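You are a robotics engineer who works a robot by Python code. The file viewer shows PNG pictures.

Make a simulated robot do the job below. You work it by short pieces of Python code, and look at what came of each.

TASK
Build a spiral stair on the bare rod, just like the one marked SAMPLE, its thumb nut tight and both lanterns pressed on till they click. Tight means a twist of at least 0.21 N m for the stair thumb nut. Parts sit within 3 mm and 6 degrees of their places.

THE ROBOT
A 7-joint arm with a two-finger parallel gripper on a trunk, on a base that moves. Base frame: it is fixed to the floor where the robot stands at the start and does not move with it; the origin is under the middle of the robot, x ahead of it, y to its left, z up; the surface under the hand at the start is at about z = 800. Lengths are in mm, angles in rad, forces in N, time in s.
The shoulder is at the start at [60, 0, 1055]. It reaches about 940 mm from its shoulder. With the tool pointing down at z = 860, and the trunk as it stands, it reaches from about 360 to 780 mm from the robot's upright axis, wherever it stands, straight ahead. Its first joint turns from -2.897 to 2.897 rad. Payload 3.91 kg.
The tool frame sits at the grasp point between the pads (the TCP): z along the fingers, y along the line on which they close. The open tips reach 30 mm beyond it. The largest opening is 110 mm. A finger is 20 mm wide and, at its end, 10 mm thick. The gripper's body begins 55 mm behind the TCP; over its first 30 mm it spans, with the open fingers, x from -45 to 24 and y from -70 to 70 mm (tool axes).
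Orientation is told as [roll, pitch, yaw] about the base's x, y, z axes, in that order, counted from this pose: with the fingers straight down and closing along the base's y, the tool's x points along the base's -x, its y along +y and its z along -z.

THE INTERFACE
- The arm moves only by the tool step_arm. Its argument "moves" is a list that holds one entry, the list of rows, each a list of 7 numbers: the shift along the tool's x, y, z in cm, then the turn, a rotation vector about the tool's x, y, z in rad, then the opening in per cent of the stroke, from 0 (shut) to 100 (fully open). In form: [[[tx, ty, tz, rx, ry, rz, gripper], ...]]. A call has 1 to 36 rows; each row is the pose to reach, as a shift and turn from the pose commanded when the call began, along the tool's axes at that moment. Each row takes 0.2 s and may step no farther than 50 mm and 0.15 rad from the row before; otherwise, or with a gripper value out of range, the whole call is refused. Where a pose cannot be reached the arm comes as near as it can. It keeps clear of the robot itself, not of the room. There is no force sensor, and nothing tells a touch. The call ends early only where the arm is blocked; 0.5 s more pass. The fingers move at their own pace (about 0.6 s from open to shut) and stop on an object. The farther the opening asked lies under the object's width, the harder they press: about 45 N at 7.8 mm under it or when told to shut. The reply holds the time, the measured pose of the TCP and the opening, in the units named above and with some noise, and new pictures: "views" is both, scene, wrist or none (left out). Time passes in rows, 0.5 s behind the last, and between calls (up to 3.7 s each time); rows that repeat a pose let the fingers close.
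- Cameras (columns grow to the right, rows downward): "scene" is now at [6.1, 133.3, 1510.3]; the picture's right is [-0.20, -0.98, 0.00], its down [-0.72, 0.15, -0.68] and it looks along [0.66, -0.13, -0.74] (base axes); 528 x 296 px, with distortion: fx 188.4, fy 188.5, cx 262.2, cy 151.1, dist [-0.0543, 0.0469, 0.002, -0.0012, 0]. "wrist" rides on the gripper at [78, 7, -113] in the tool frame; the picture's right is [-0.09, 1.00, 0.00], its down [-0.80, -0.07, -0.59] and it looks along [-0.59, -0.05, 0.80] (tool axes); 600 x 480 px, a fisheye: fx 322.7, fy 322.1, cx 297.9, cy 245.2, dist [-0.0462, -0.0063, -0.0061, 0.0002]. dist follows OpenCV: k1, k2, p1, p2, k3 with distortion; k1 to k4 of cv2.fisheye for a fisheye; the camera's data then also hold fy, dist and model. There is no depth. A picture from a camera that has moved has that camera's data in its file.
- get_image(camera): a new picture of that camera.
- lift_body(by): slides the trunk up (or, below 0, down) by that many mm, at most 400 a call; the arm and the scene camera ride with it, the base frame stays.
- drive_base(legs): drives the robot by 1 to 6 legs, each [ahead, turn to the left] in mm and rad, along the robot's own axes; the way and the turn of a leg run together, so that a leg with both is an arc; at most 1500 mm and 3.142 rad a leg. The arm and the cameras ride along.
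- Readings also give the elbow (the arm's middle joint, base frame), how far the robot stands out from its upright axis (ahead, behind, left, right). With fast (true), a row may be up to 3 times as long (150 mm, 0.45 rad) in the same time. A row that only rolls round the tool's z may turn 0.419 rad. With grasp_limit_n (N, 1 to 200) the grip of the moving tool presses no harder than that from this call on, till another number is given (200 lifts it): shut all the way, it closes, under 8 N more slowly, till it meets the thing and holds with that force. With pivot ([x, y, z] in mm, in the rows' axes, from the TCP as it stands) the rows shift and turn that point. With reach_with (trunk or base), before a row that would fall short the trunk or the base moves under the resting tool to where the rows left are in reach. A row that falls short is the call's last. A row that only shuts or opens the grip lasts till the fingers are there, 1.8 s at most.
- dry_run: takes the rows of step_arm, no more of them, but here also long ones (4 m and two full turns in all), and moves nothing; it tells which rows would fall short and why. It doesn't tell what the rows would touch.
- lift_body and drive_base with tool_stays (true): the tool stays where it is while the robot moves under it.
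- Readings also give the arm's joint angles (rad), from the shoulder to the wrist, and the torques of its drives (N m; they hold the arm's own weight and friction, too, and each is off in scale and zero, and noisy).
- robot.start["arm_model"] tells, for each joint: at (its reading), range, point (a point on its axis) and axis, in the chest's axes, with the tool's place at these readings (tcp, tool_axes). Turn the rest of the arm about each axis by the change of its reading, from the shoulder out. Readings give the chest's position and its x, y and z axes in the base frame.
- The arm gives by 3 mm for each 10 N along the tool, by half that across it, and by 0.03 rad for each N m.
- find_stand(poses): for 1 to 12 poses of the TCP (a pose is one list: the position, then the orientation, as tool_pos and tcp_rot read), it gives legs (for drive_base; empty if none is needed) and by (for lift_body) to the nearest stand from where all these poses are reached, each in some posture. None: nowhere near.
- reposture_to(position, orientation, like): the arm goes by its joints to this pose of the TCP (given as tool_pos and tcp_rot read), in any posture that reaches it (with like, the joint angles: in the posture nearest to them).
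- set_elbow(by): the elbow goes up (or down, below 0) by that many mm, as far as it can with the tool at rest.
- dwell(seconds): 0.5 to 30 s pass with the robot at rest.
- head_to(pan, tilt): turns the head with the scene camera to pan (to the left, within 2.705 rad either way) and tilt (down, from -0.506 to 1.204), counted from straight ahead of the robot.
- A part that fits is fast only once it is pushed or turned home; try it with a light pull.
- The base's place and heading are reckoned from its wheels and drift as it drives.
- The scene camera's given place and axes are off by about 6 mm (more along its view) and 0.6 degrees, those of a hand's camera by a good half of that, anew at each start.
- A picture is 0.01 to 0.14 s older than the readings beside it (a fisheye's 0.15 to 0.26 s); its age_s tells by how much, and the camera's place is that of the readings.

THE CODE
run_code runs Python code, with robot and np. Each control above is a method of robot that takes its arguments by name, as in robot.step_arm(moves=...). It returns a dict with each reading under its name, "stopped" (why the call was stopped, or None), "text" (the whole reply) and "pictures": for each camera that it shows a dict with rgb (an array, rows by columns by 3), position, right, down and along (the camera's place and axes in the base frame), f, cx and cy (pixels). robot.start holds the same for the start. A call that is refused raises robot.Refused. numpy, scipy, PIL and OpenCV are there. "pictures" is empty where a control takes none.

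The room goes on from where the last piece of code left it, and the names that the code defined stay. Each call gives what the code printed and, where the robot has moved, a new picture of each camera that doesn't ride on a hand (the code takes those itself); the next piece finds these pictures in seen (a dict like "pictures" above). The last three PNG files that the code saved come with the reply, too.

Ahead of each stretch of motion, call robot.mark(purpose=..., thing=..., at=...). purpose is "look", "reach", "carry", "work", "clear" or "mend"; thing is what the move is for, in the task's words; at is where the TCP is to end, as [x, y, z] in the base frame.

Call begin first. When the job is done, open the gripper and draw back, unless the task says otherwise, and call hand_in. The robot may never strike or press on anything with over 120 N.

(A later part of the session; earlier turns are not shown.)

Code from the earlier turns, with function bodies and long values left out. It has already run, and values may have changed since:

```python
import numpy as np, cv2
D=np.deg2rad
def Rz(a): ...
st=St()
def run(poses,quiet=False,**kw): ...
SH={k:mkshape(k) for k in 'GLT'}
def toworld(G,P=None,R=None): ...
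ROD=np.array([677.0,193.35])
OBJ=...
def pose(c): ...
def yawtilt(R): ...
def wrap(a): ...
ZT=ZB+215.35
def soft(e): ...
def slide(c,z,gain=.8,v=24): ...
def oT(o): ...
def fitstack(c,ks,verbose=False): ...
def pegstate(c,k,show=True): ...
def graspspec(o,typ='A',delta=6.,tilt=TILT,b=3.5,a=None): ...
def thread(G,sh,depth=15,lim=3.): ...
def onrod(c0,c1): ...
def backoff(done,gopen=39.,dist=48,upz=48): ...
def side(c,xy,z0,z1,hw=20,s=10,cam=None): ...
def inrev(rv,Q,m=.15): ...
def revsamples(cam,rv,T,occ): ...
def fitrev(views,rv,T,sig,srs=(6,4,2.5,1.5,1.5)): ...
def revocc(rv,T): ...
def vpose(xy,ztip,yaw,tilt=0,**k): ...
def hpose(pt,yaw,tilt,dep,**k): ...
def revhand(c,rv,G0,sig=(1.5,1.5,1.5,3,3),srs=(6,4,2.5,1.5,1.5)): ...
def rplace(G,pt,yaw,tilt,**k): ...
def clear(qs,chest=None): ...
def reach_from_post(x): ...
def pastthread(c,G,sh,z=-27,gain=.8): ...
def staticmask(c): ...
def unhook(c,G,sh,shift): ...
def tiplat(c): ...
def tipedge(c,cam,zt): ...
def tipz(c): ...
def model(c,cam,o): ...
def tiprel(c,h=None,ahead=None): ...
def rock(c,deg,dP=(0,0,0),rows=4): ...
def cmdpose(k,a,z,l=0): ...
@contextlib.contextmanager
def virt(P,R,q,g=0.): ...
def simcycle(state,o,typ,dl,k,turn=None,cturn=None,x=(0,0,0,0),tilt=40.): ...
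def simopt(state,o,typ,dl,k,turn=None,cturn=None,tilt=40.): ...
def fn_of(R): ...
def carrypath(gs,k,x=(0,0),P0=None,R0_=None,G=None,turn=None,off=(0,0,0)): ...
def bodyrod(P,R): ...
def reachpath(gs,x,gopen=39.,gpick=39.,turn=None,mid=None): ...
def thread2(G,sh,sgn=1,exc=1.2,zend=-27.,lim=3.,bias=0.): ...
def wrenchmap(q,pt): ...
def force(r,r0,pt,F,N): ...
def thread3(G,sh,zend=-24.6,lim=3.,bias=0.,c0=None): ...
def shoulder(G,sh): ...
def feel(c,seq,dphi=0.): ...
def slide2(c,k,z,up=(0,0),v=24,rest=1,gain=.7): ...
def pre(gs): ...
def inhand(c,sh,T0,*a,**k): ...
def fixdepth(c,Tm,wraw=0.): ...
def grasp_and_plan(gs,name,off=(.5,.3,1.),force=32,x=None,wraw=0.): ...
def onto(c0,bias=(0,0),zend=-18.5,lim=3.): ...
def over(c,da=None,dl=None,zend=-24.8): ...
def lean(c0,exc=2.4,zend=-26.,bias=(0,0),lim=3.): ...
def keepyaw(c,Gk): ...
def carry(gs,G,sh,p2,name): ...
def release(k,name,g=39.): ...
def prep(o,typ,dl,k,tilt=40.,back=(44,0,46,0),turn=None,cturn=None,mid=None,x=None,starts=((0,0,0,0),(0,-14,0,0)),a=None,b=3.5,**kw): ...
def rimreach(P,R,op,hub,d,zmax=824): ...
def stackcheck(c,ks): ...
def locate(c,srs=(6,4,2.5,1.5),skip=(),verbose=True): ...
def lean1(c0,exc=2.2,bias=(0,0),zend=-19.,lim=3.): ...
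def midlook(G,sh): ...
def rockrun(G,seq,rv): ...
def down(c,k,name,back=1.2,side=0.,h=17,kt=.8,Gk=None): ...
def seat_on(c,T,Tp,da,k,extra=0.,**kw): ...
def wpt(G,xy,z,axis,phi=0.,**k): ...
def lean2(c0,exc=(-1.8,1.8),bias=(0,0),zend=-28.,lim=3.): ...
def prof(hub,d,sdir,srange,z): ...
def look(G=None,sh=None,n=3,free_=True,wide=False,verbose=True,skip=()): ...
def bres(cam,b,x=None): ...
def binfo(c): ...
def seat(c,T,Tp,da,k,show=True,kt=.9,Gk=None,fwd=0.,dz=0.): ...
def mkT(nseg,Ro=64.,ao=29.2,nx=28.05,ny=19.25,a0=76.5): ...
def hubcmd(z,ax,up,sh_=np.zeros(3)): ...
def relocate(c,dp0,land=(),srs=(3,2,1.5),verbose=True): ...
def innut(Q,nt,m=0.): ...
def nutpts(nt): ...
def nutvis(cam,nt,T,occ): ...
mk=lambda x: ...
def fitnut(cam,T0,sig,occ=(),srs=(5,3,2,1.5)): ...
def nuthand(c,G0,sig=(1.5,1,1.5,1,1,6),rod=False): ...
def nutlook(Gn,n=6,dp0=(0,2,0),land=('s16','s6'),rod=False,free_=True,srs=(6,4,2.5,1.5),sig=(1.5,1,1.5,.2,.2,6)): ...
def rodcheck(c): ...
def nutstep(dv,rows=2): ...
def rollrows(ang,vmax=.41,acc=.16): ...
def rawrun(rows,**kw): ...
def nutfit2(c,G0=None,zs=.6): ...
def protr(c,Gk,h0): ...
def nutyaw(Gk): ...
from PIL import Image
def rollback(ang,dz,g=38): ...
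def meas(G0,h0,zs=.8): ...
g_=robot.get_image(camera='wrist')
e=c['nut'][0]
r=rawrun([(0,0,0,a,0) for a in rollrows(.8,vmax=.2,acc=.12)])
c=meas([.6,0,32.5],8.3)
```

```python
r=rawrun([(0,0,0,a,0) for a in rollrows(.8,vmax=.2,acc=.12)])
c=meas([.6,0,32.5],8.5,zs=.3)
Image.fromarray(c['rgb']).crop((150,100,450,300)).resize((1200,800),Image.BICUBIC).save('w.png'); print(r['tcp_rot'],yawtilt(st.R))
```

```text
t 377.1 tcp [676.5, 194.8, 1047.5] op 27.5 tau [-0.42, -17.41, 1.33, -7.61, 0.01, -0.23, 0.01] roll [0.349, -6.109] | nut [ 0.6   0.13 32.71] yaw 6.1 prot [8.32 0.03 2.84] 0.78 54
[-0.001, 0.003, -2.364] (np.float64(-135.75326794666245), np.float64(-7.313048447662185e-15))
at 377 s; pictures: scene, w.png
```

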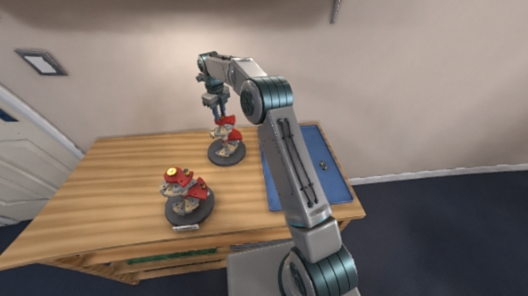

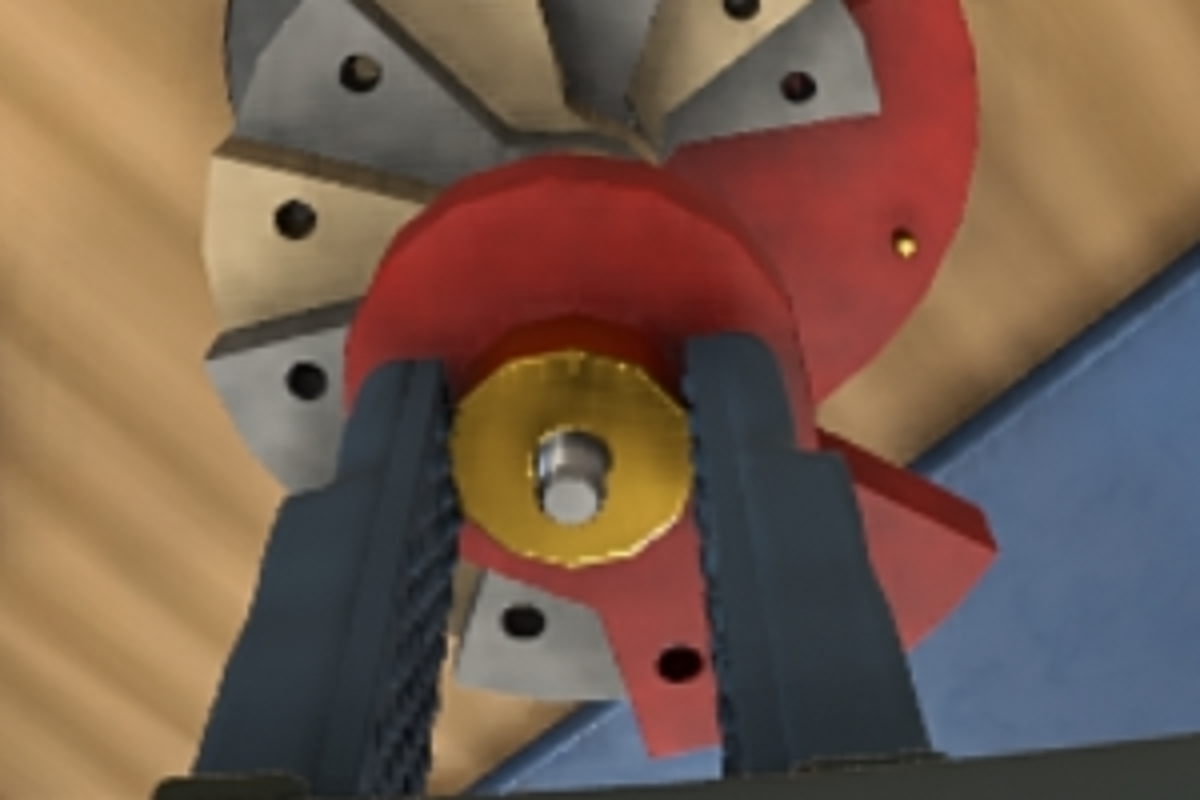

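```python
for k in OBJ:
    if 'lev' in OBJ[k]: print(k,OBJ[k]['x'].round(1),np.round(OBJ[k].get('up',[0,0]),1))
c['free']=False; Gk=c['nut']; c['held']=((Gk[0]+Gk[1]@[0,0,3.4],Gk[1]),SH['N']); relocate(c,(-1,0,-1),('s6',),srs=(4,3,2,1.5)); P,R=pose(c)
Tw=toworld(Gk,P,R); print('foot-tip',(Tw[0]-np.r_[ROD,ZT]).round(2),'true-cmd',(P-st.P).round(2))
_=stackcheck(c,range(6,17))
```

```text
s1 [675.5 193.9 821.2 135.7] [-0.6 -0.4]
s2 [675.7 193.9 834.1 166.6] [-1.4 -2.2]
s3 [675.1 193.4 846.2 197. ] [-1.1 -1.6]
s4 [675.9 194.3 858.2 226.4] [-1.7 -2.8]
s5 [675.6 194.2 870.  256.3] [-1.3 -1.6]
s6 [675.9 194.  881.8 300.8] [-0.4  0. ]
s7 [676.  193.7 894.3 345.3] [1.2 1.9]
s8 [675.9 193.6 905.7  16.1] [1.1 2.1]
s9 [676.1 193.5 918.1  46. ] [0.2 3. ]
s10 [676.  193.8 929.7  75.8] [-1.2  3.2]
s11 [676.1 194.  941.7 106. ] [-1.4  2.3]
s12 [675.7 193.8 954.3 134.8] [-2.6  2.8]
s13 [675.8 194.  965.8 165.6] [-1.3  1.8]
s14 [675.7 193.3 977.6 195.9] [-1.9  1.2]
s15 [675.8 193.8 989.9 225.7] [-1.8  0.8]
s16 [ 675.7  193.5 1001.9  260.9] [-1.8  0.6]
t 377.1 dp [-0.29 -0.46 -1.26 -0.04 -0.02  0.01] sd [0.47 0.47 0.64] plate:79/0.25 s6:76/0.54 BAD ['splate', 'table']
foot-tip [  0.83   0.33 -23.06] true-cmd [-1.35  0.38 -2.76]
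s6 P [676.32 193.   880.15] axis 299.01 up [-1.2  -1.19] shift of seen part [-1.33 -2.73 -2.17] 106 0.99 [0.54 0.41 1.41]
s7 P [676.08 193.48 893.13] axis 344.02 up [0.29 1.94] shift of seen part [-0.63 -1.1  -0.47] 72 1.0 [0.19 0.43 1.46]
s8 P [675.79 192.58 904.3 ] axis 14.38 up [0.49 1.97] shift of seen part [-0.3  -2.41 -0.84] 78 0.94 [0.21 0.33 1.07]
s9 P [675.69 192.26 915.7 ] axis 44.81 up [1.2  3.06] shift of seen part [ 0.23 -2.13 -3.13] 59 0.92 [0.31 0.37 1.66]
s10 P [677.23 193.19 933.06] axis 75.00 up [-0.72  2.77] shift of seen part [ 1.86 -0.99  3.55] 54 0.8 [0.2  0.46 1.39]
s11 P [676.01 193.58 941.28] axis 104.58 up [-1.14  2.74] shift of seen part [ 0.93 -0.48 -0.71] 122 0.96 [0.19 0.27 0.94]
s12 P [676.64 193.91 954.53] axis 134.52 up [-2.18  2.12] shift of seen part [1.2  0.19 0.88] 108 0.97 [0.42 0.33 1.16]
s13 P [676.83 194.58 965.94] axis 164.95 up [-1.49  1.3 ] shift of seen part [1.35 0.99 0.27] 73 1.0 [0.72 0.35 1.35]
s15 P [675.47 194.65 988.81] axis 225.97 up [-2.15  2.04] shift of seen part [-0.28  0.86 -0.8 ] 47 0.98 [0.91 0.37 1.28]
s16 P [ 676.78  194.21 1001.54] axis 259.27 up [-1.04  0.68] shift of seen part [ 0.79  0.55 -0.4 ] 134 0.96 [0.14 0.12 0.31]
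at 377 s; pictures: none, as the robot has not moved
```

```python
robot.mark(purpose='work',thing='stair thumb nut',at=[677.4,193.6,1048.4])
r=rollback(5.76,.7)
c=meas([.5,0,32.8],8.4)
e=c['nut'][0]
if abs(e[0])<1.1 and abs(e[1])<1.2:
    r=rawrun([(0,0,0,0,0),(0,0,0,0,0)]+[(0,0,0,a,0) for a in rollrows(.8,vmax=.2,acc=.12)],grasp_limit_n=17)
    c=meas([e[0],0,e[2]],8.6,zs=.3); print(r['tcp_rot'],D(yawtilt(st.R)[0]))
Image.fromarray(c['rgb']).crop((150,100,450,300)).resize((1200,800),Image.BICUBIC).save('w.png')
```

```text
t 381.4 tcp [676.3, 194.7, 1047.9] op 42.3 tau [0.32, -16.17, 9.26, -3.74, 0.04, 0.02, -0.02] roll [6.109, -0.349] | nut [ 1.15  0.36 33.81] yaw 6.3 prot [ 8.6  -0.09  2.92] 0.93 56
at 381 s; pictures: scene, w.png
```

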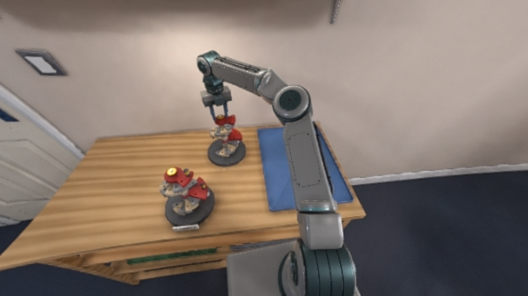

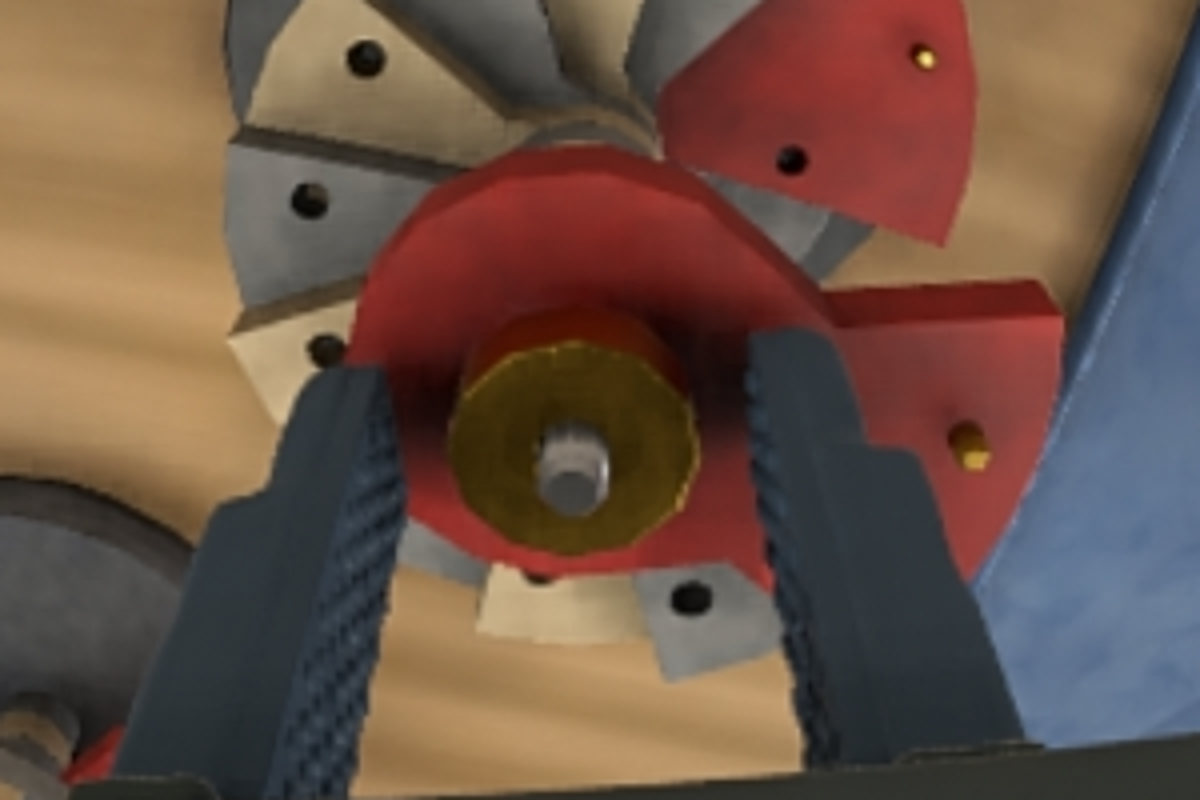

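```python
r=rawrun([(.7,.2,.5,0,33),(.7,.2,.5,0,0),(.7,.2,.5,0,0)]+[(.7,.2,.5,a,0) for a in rollrows(.8,vmax=.148,acc=.1)],grasp_limit_n=17)
c=meas([.6,0,33.3],8.6,zs=.4); print(r['tcp_rot'],D(yawtilt(st.R)[0]))
Image.fromarray(c['rgb']).crop((150,100,450,300)).resize((1200,800),Image.BICUBIC).save('w.png')
```

```text
t 384.8 tcp [678.0, 193.2, 1048.0] op 27.2 tau [-0.49, -17.14, 9.82, -4.97, 0.06, -0.3, 0.03] roll [5.236, -1.222] | nut [ 0.04  0.26 32.98] yaw -6.2 prot [8.46 0.07 2.99] 0.95 58
[0.002, 0.001, 2.593] 2.5906585039886605
at 385 s; pictures: scene, w.png
```

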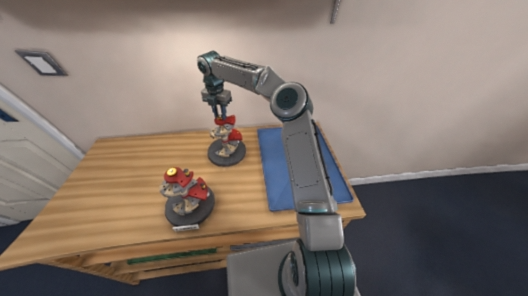

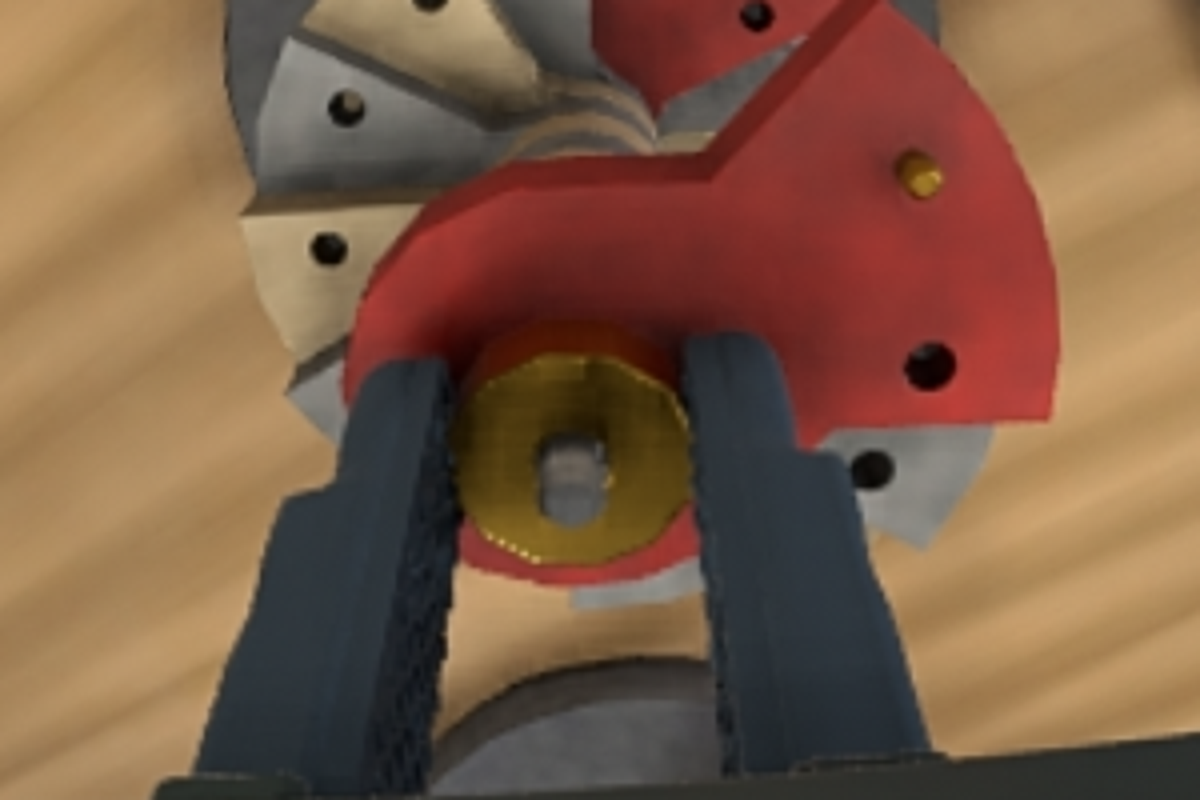

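```python
def nstep(a,**kw):
    r=rawrun([(0,0,0,x,0) for x in rollrows(a,vmax=.148,acc=.1)],**kw)
    c=meas(st.Gk[0],8.6,zs=.3); print('   yaw lag %.3f'%(wrap(np.rad2deg(r['tcp_rot'][2])-yawtilt(st.R)[0])*np.pi/180),'yaw %.1f'%yawtilt(st.R)[0]); return c
st.Gk=c['nut']; c_prev=c
c=nstep(.35)
Image.fromarray(np.hstack([x['rgb'][170:260,240:350] for x in (c_prev,c)])).resize((1540,630),Image.BICUBIC).save('w.png')
```

```text
t 385.9 tcp [677.7, 192.9, 1047.9] op 27.2 tau [-1.52, -16.9, 9.36, -5.04, 0.2, -0.66, 0.04] roll [4.887, -1.571] | nut [-0.17  0.44 33.59] yaw -2.9 prot [ 8.58 -0.31  2.88] 0.81 67
   yaw lag 0.006 yaw 128.4
at 386 s; pictures: scene, w.png
```

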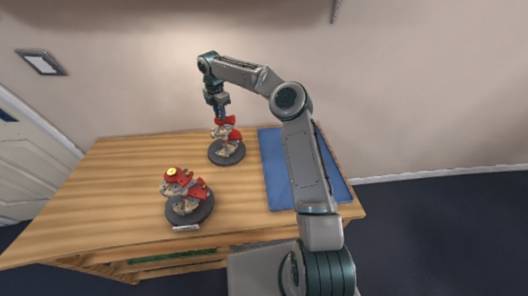

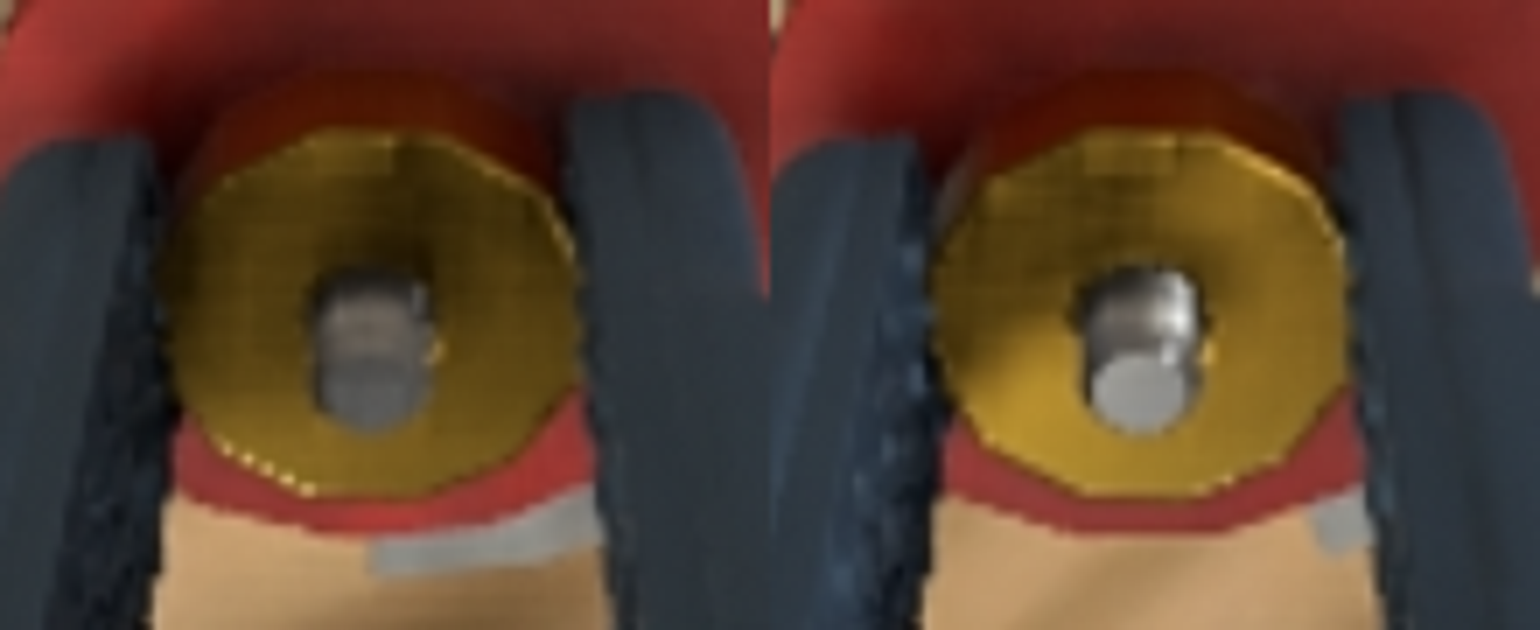

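```python
cs=[c]
for k in range(2):
    c=nstep(.5); cs.append(c)
    if st.last['joint torques'][6]>.15: break
Image.fromarray(np.hstack([x['rgb'][170:260,240:350] for x in cs])).resize((550*len(cs),450),Image.BICUBIC).save('w.png')
```

```text
t 387.4 tcp [677.5, 192.9, 1048.1] op 27.2 tau [-1.85, -17.05, 9.42, -5.83, 0.09, -1.48, 0.04] roll [4.363, -2.094] | nut [ 0.1   0.41 33.44] yaw 1.1 prot [ 8.86 -0.26  2.84] 0.62 61
   yaw lag 0.003 yaw 99.7
t 388.8 tcp [677.3, 192.5, 1048.0] op 27.2 tau [-1.79, -16.96, 9.05, -5.98, 0.25, -1.62, 0.11] roll [4.014, -2.443] | nut [ 0.1  -0.22 33.37] yaw -11.5 prot [8.9  0.39 2.89] 0.79 58
   yaw lag 0.002 yaw 71.1
at 389 s; pictures: scene, w.png
```

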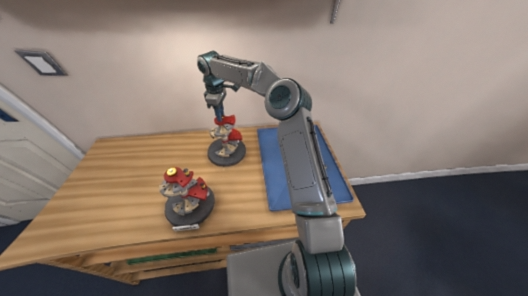

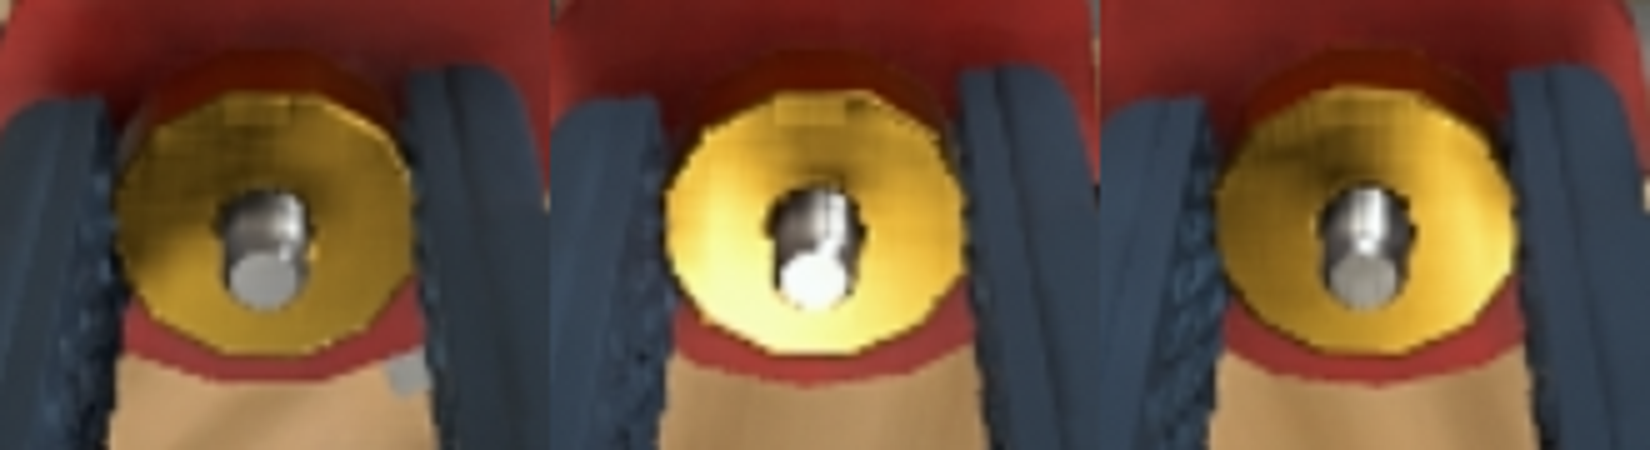

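```python
cs=[c]
for k in range(2):
    c=nstep(.4); cs.append(c)
    if st.last['joint torques'][6]>.2: break
Image.fromarray(np.hstack([x['rgb'][170:260,240:350] for x in cs])).resize((550*len(cs),450),Image.BICUBIC).save('w.png')
Image.fromarray(c['rgb']).resize((1200,960),Image.BICUBIC).save('w2.png')
```

```text
t 390.1 tcp [676.9, 192.8, 1047.9] op 27.2 tau [-1.09, -16.56, 7.16, -5.85, 0.13, -1.06, 0.1] roll [3.491, -2.967] | nut [ 0.09  0.06 33.03] yaw -6.3 prot [8.4  0.09 2.88] 0.8 64
   yaw lag -0.001 yaw 48.2
t 391.3 tcp [676.8, 193.3, 1048.4] op 27.2 tau [-0.65, -16.13, 6.71, -6.29, -0.01, -1.0, 0.05] roll [3.142, -3.316] | nut [ 0.45  0.2  32.93] yaw -9.4 prot [ 9.1  -0.04  2.9 ] 0.79 66
   yaw lag 0.004 yaw 25.2
at 391 s; pictures: scene, w.png, w2.png
```

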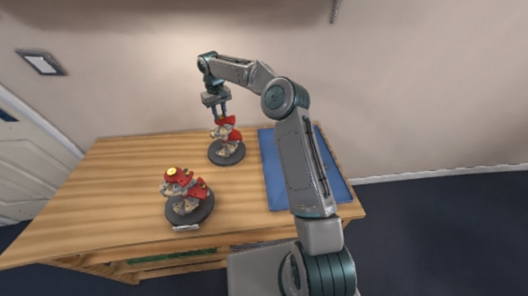

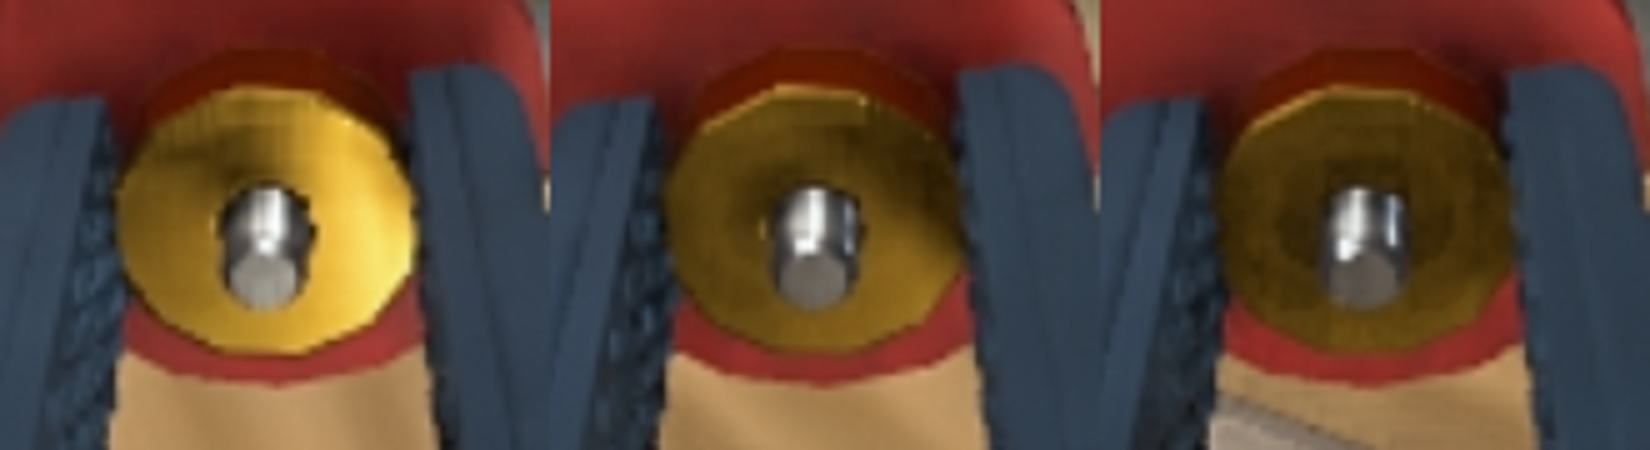

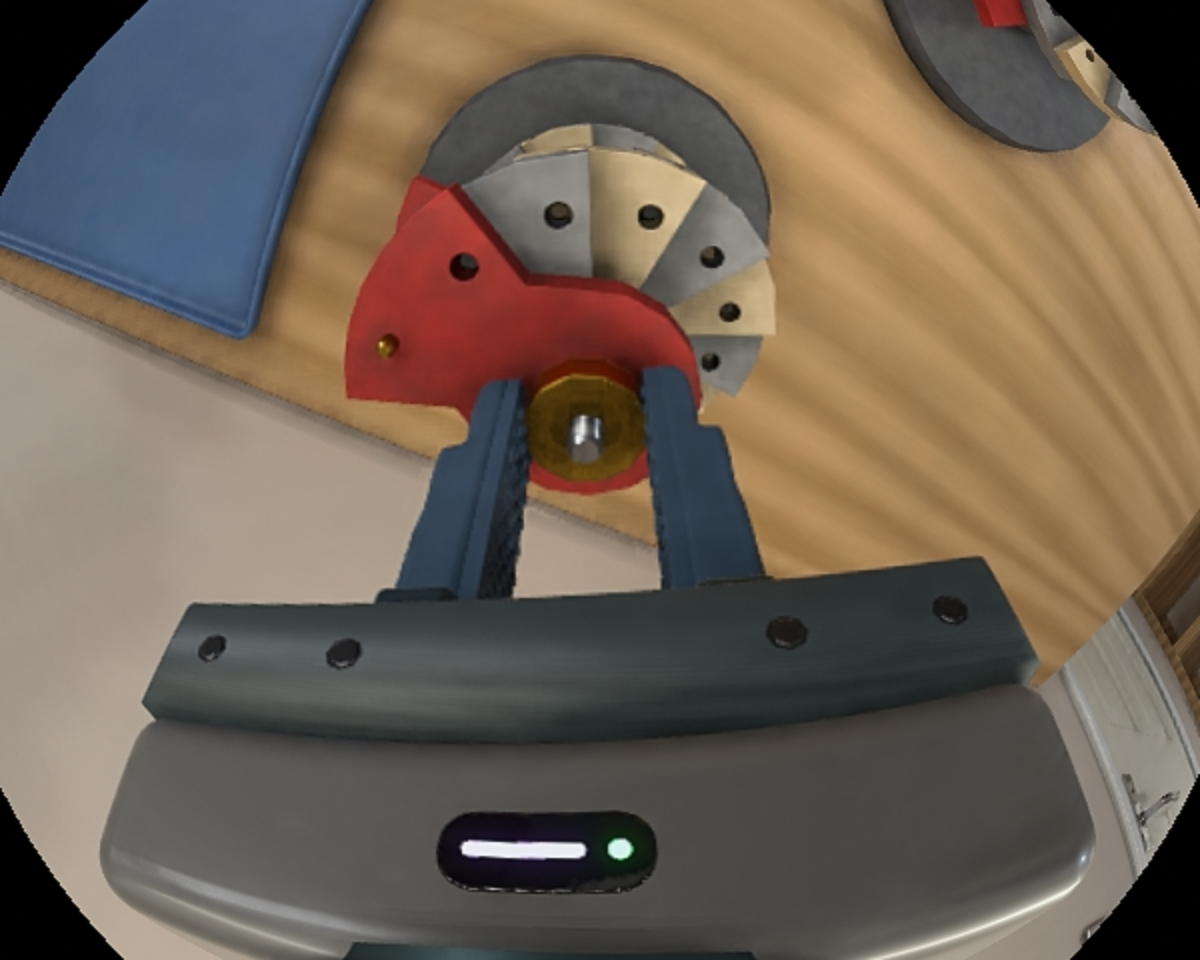

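```python
def chk(c,ks=range(11,17),land=()):
    c['free']=False; Gk=c['nut']; c['held']=((Gk[0]+Gk[1]@[0,0,3.4],Gk[1]),SH['N']); relocate(c,(-1,0,-1),land,srs=(4,3,2,1.5)); P,R=pose(c)
    Tw=toworld(Gk,P,R); print('foot-tip',(Tw[0]-np.r_[ROD,ZT]).round(2),'true-cmd',(P-st.P).round(2))
    return stackcheck(c,ks)
_=chk(c)
_=chk(cs[0],[6,14,15,16])
```

```text
t 391.3 dp [ 1.35  1.55 -1.22  0.05 -0.04 -0.  ] sd [0.5  0.51 1.02] plate:80/0.31 BAD ['splate', 'table']
foot-tip [  1.83   0.81 -22.94] true-cmd [ 0.01  1.36 -1.23]
s11 P [677.05 195.13 941.27] axis 106.02 up [-1.2   2.79] shift of seen part [ 0.9   1.2  -0.87] 44 0.61 [0.49 0.72 1.51]
s12 P [676.29 193.38 953.97] axis 134.86 up [-2.61  2.86] shift of seen part [ 0.57 -0.38 -0.39] 50 0.62 [0.28 0.74 1.49]
s13 P [677.65 193.36 964.64] axis 166.11 up [-1.19  1.91] shift of seen part [ 1.66 -0.99 -1.12] 55 0.69 [0.22 0.57 1.39]
s14 P [674.2  194.44 981.42] axis 195.03 up [-0.86  1.42] shift of seen part [-1.41  1.93  4.68] 57 0.77 [0.16 0.25 0.84]
s15 P [677.65 195.48 989.23] axis 225.38 up [-2.52  1.83] shift of seen part [ 1.59  2.13 -0.87] 54 0.83 [0.31 0.43 1.33]
s16 P [ 678.1   194.54 1001.  ] axis 258.92 up [-2.13  0.38] shift of seen part [ 1.22  1.37 -1.14] 146 0.95 [0.05 0.14 0.22]
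t 388.8 dp [ 0.3   3.38 -2.5  -0.03  0.03  0.23] sd [0.52 0.45 0.46] plate:69/0.30 table:98/0.16 BAD ['splate']
foot-tip [  1.73   2.34 -24.65] true-cmd [-0.62  3.13 -2.49]
s6 P [678.45 196.94 878.57] axis 300.21 up [-0.23 -0.76] shift of seen part [ 1.99  2.48 -4.3 ] 87 1.0 [0.17 0.19 1.18]
s14 P [677.38 195.52 976.94] axis 195.47 up [-1.33  1.73] shift of seen part [ 1.8   2.74 -0.17] 61 0.98 [0.16 0.51 1.08]
s15 P [677.64 195.67 988.8 ] axis 225.01 up [-2.    0.98] shift of seen part [ 1.54  2.46 -1.2 ] 61 0.87 [0.21 0.46 1.08]
s16 P [ 675.31  193.3  1004.77] axis 261.74 up [-2.88  1.14] shift of seen part [-0.2  -0.2   3.05] 91 0.82 [0.1  0.14 0.18]
at 391 s; pictures: none, as the robot has not moved
```

```python
cs=[c]
for k in range(2):
    c=nstep(.55); cs.append(c)
    if st.last['joint torques'][6]>.2: break
Image.fromarray(np.hstack([x['rgb'][170:260,240:350] for x in cs])).resize((550*len(cs),450),Image.BICUBIC).save('w.png')
_=chk(c,[15,16])
```

```text
t 392.6 tcp [675.9, 194.6, 1047.8] op 27.2 tau [0.22, -16.5, 4.24, -6.84, -0.32, -1.23, 0.1] roll [2.618, -3.84] | nut [ 0.47  0.07 33.14] yaw -8.1 prot [9.38 0.12 2.96] 0.81 67
   yaw lag 0.004 yaw -6.3
t 393.9 tcp [678.7, 192.3, 1047.1] op 29.1 tau [-0.86, -16.19, 4.6, -6.01, 0.13, -0.03, -0.01] roll [2.094, -4.363] | nut [-0.9   0.1  32.62] yaw 0.7 prot [10.86 -0.32  2.87] 0.68 47
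   yaw lag 0.002 yaw -37.8
t 393.9 dp [ 0.06  0.27 -2.87  0.   -0.   -0.  ] sd [0.5  0.51 1.03] plate:91/0.33 BAD ['table']
foot-tip [  3.34  -1.71 -24.99] true-cmd [ 0.24 -0.75 -3.57]
s15 P [676.96 193.67 989.  ] axis 225.93 up [-1.94 -0.19] shift of seen part [ 1.25 -0.48 -1.47] 54 0.65 [0.49 0.53 1.4 ]
s16 P [675.96 194.63 999.1 ] axis 261.62 up [-0.69  0.45] shift of seen part [ 0.46  0.85 -2.44] 94 0.76 [0.15 0.13 0.37]
at 394 s; pictures: scene, w.png
```

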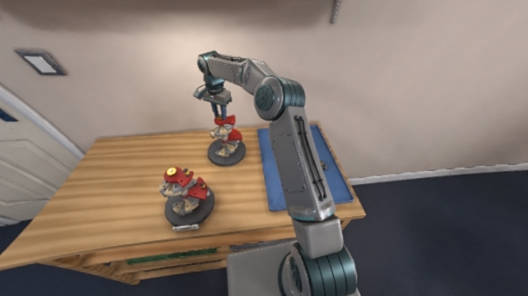

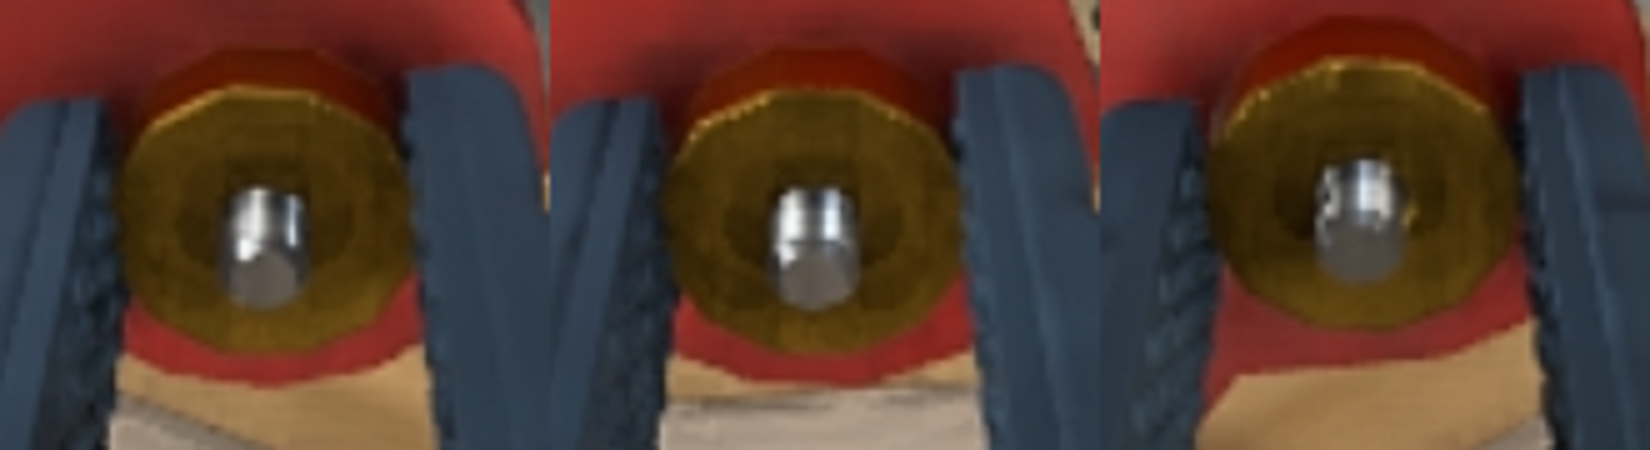

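```python
c=meas([3.3,0,33.],9.4,zs=.5)
_=chk(c,[9,10,11,12,13,14,15,16])
Image.fromarray(c['rgb']).resize((1200,960),Image.BICUBIC).save('w2.png')
T=[(l[1]['t'],l[1]['joint torques'][6],l[1]['opening']) for l in st.log[-60:]]; print(T)
```

```text
t 393.9 tcp [678.7, 192.3, 1047.1] op 29.1 tau [-0.86, -16.19, 4.6, -6.01, 0.13, -0.03, -0.01] roll [2.094, -4.363] | nut [ 3.69  0.16 32.36] yaw -4.8 prot [9.27 0.11 2.98] 0.97 60
t 393.9 dp [-0.01  0.23 -2.68  0.   -0.   -0.  ] sd [0.5  0.51 1.04] plate:91/0.27 BAD ['table']
foot-tip [ -0.32   1.09 -24.53] true-cmd [ 0.18 -0.79 -3.38]
s9 P [674.91 192.97 919.16] axis 45.51 up [-0.26  2.01] shift of seen part [-1.   -1.11  1.91] 52 0.96 [0.4  0.59 1.51]
s10 P [676.04 193.72 929.24] axis 74.93 up [-1.07  2.41] shift of seen part [ 0.78 -0.54  0.22] 75 0.92 [0.23 0.3  1.25]
s11 P [677.57 194.01 940.98] axis 106.37 up [-1.14  2.85] shift of seen part [ 1.13  0.04 -1.16] 79 0.82 [0.18 0.4  1.3 ]
s12 P [676.36 194.12 951.87] axis 134.11 up [-2.22  2.54] shift of seen part [ 1.22  0.65 -2.08] 70 0.94 [0.12 0.21 1.24]
s13 P [676.27 195.92 965.86] axis 165.71 up [-0.73  2.06] shift of seen part [0.52 1.89 0.41] 44 0.95 [0.22 0.42 1.32]
s14 P [676.1  194.63 976.11] axis 195.20 up [-2.47  2.13] shift of seen part [ 0.33  2.17 -2.04] 73 0.89 [0.23 0.37 1.23]
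s15 P [676.87 193.43 988.85] axis 225.98 up [-1.86 -0.32] shift of seen part [ 1.19 -0.79 -1.62] 54 0.67 [0.49 0.52 1.39]
s16 P [675.86 194.57 999.22] axis 261.36 up [-0.54  0.41] shift of seen part [ 0.42  0.9  -2.38] 107 0.79 [0.15 0.13 0.34]
[(266.2, -0.13, 30.5), (267.8, 0.0, 30.5), (268.5, -0.05, 30.5), (269.6, -0.05, 30.5), (270.9, -0.07, 30.5), (272.3, -0.03, 30.5), (274.0, -0.02, 30.5), (275.3, -0.03, 30.5), (276.1, -0.05, 43.5), (282.5, 0.0, 43.5), (284.6, -0.08, 30.4), (290.9, -0.12, 30.4), (292.9, -0.03, 30.4), (294.0, -0.04, 30.4), (295.0, -0.03, 30.4), (295.8, -0.12, 42.5), (299.6, -0.09, 37.0), (301.1, -0.1, 30.4), (304.4, -0.13, 30.4), (306.3, -0.04, 30.4), (307.3, -0.1, 30.4), (308.4, -0.01, 30.4), (309.2, -0.05, 42.6), (313.6, -0.01, 72.5), (315.6, 0.01, 57.8), (319.5, -0.02, 57.8), (320.4, -0.05, 57.8), (321.2, -0.09, 57.8), (323.2, 0.0, 57.8), (324.5, -0.1, 57.8), (325.3, -0.08, 68.0), (329.7, -0.01, 41.7), (331.7, -0.04, 28.4), (336.1, -0.07, 28.3), (336.7, -0.03, 28.3), (337.8, -0.04, 28.1), (338.9, -0.05, 28.1), (340.0, -0.07, 27.3), (340.7, -0.1, 27.4), (341.5, -0.01, 27.3), (345.1, -0.09, 27.3), (349.3, -0.01, 41.9), (350.7, -0.01, 27.8), (354.6, -0.04, 27.0), (359.1, -0.14, 42.4), (364.0, -0.01, 29.4), (368.6, -0.13, 42.2), (372.8, -0.04, 27.5), (374.4, -0.04, 27.5), (375.7, 0.0, 27.5), (377.1, 0.01, 27.5), (381.4, -0.02, 42.3), (384.8, 0.03, 27.2), (385.9, 0.04, 27.2), (387.4, 0.04, 27.2), (388.8, 0.11, 27.2), (390.1, 0.1, 27.2), (391.3, 0.05, 27.2), (392.6, 0.1, 27.2), (393.9, -0.01, 29.1)]
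at 394 s; pictures: w2.png
```

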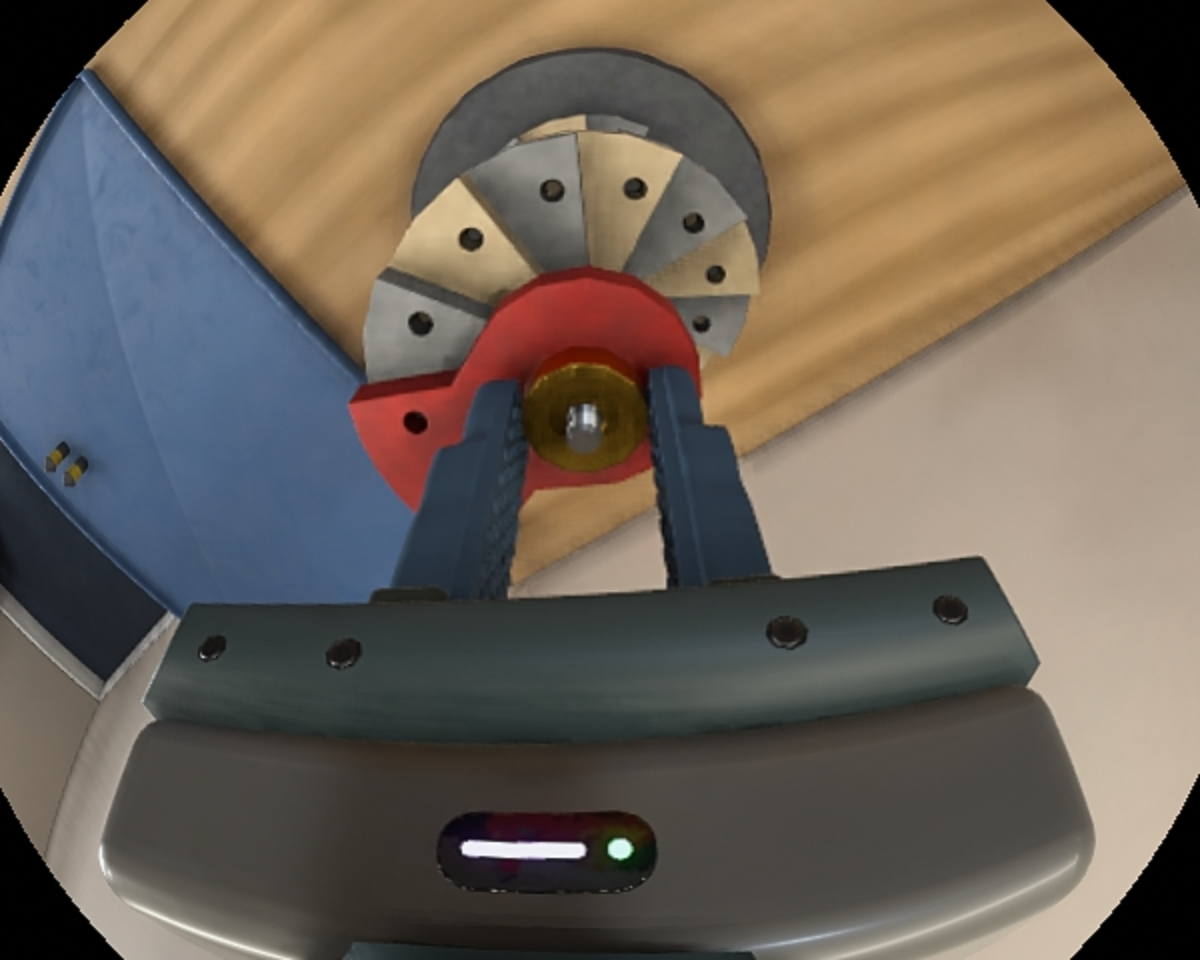

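```python
st.Gk=c['nut']; NAX=st.P+st.R@np.r_[st.Gk[0][:2],0]
def tstep(a,pre=0,**kw):
    P0,R_=st.P.copy(),st.R.copy(); n=max(1,int(np.ceil(a/.06))); out=[(P0,R_,0)]*pre
    for k in range(1,n+1):
        Q=Rz(-a*k/n); out.append((NAX+Q@(P0-NAX),Q@R_,0))
    r=run(out,quiet=True,**kw)
    c=meas(st.Gk[0],9.3,zs=.3); print('   yaw lag %.3f'%(wrap(np.rad2deg(r['tcp_rot'][2])-yawtilt(st.R)[0])*np.pi/180),'yaw %.1f'%yawtilt(st.R)[0]); return c
cs=[c]; c=tstep(.06,pre=3,grasp_limit_n=34); cs.append(c)
Image.fromarray(np.hstack([x['rgb'][165:255,240:350] for x in cs])).resize((770*len(cs),630),Image.BICUBIC).save('w.png')
```

```text
t 395.1 tcp [678.3, 192.5, 1047.1] op 28.3 tau [-0.42, -17.18, 5.52, -5.92, 0.26, 0.29, 0.02] roll [1.92, -4.538] | nut [ 3.    0.27 32.29] yaw -11.5 prot [8.98 0.07 2.9 ] 0.92 60
   yaw lag 0.001 yaw -41.2
at 395 s; pictures: scene, w.png
```

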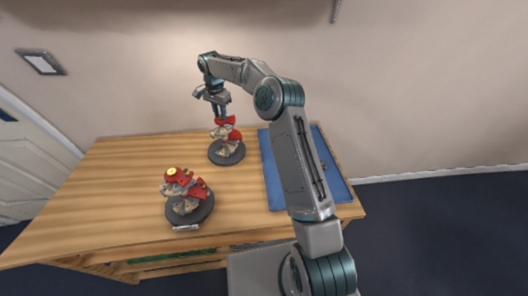

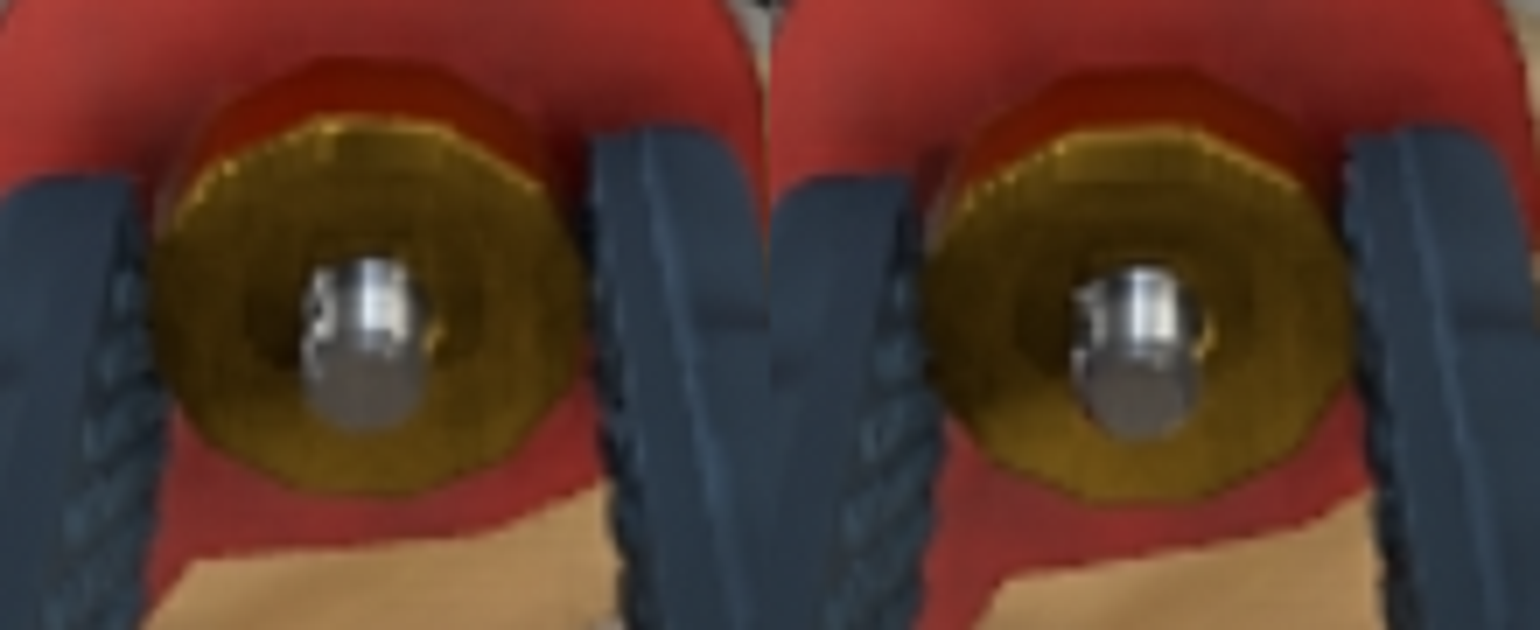

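```python
st.Gk=c['nut']; cs=[c]; c=tstep(.1); cs.append(c)
Image.fromarray(np.hstack([x['rgb'][165:255,240:350] for x in cs])).resize((770*len(cs),630),Image.BICUBIC).save('w.png')
```

```text
t 395.9 tcp [678.3, 192.4, 1047.2] op 27.7 tau [-0.86, -16.33, 4.36, -6.09, 0.13, -0.12, -0.15] roll [1.92, -4.538] | nut [ 2.83  0.32 32.55] yaw 14.3 prot [ 8.89 -0.18  2.97] 0.97 60
   yaw lag 0.004 yaw -46.9
at 396 s; pictures: scene, w.png
```

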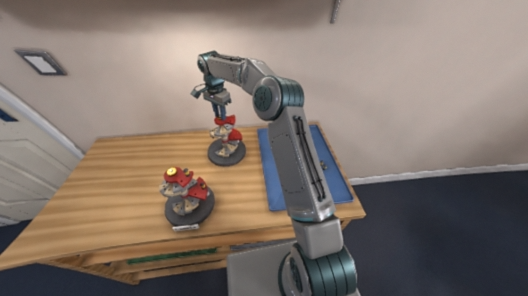

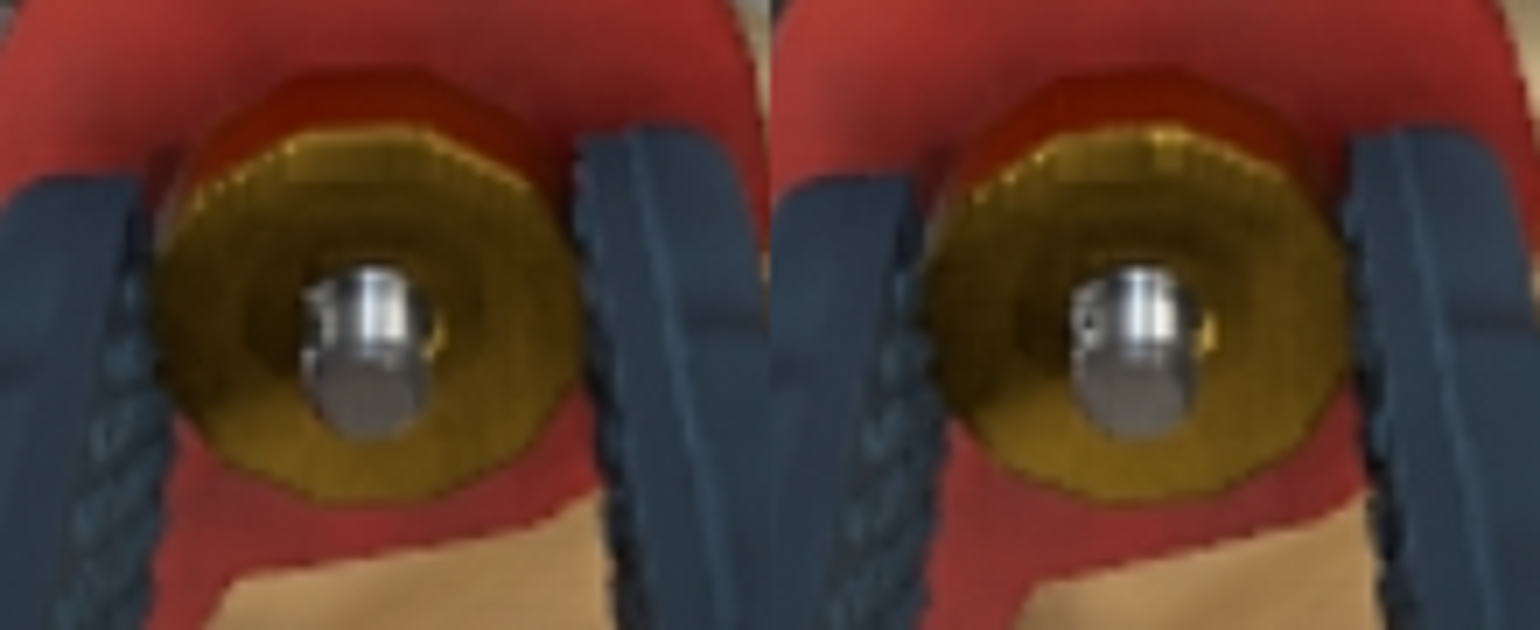

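```python
st.Gk=c['nut']; cs=[c]; c=tstep(.25); cs.append(c)
Image.fromarray(np.hstack([x['rgb'][165:255,240:350] for x in cs])).resize((770*len(cs),630),Image.BICUBIC).save('w.png')
```

```text
t 397.1 tcp [677.0, 193.6, 1046.4] op 28.1 tau [-0.15, -16.09, 2.81, -5.66, 0.21, 0.91, 0.47] roll [1.571, -4.887] | nut [ 2.02  0.25 32.75] yaw 1.1 prot [ 9.   -0.01  2.87] 0.78 60
   yaw lag 0.017 yaw -61.3
at 397 s; pictures: scene, w.png
```

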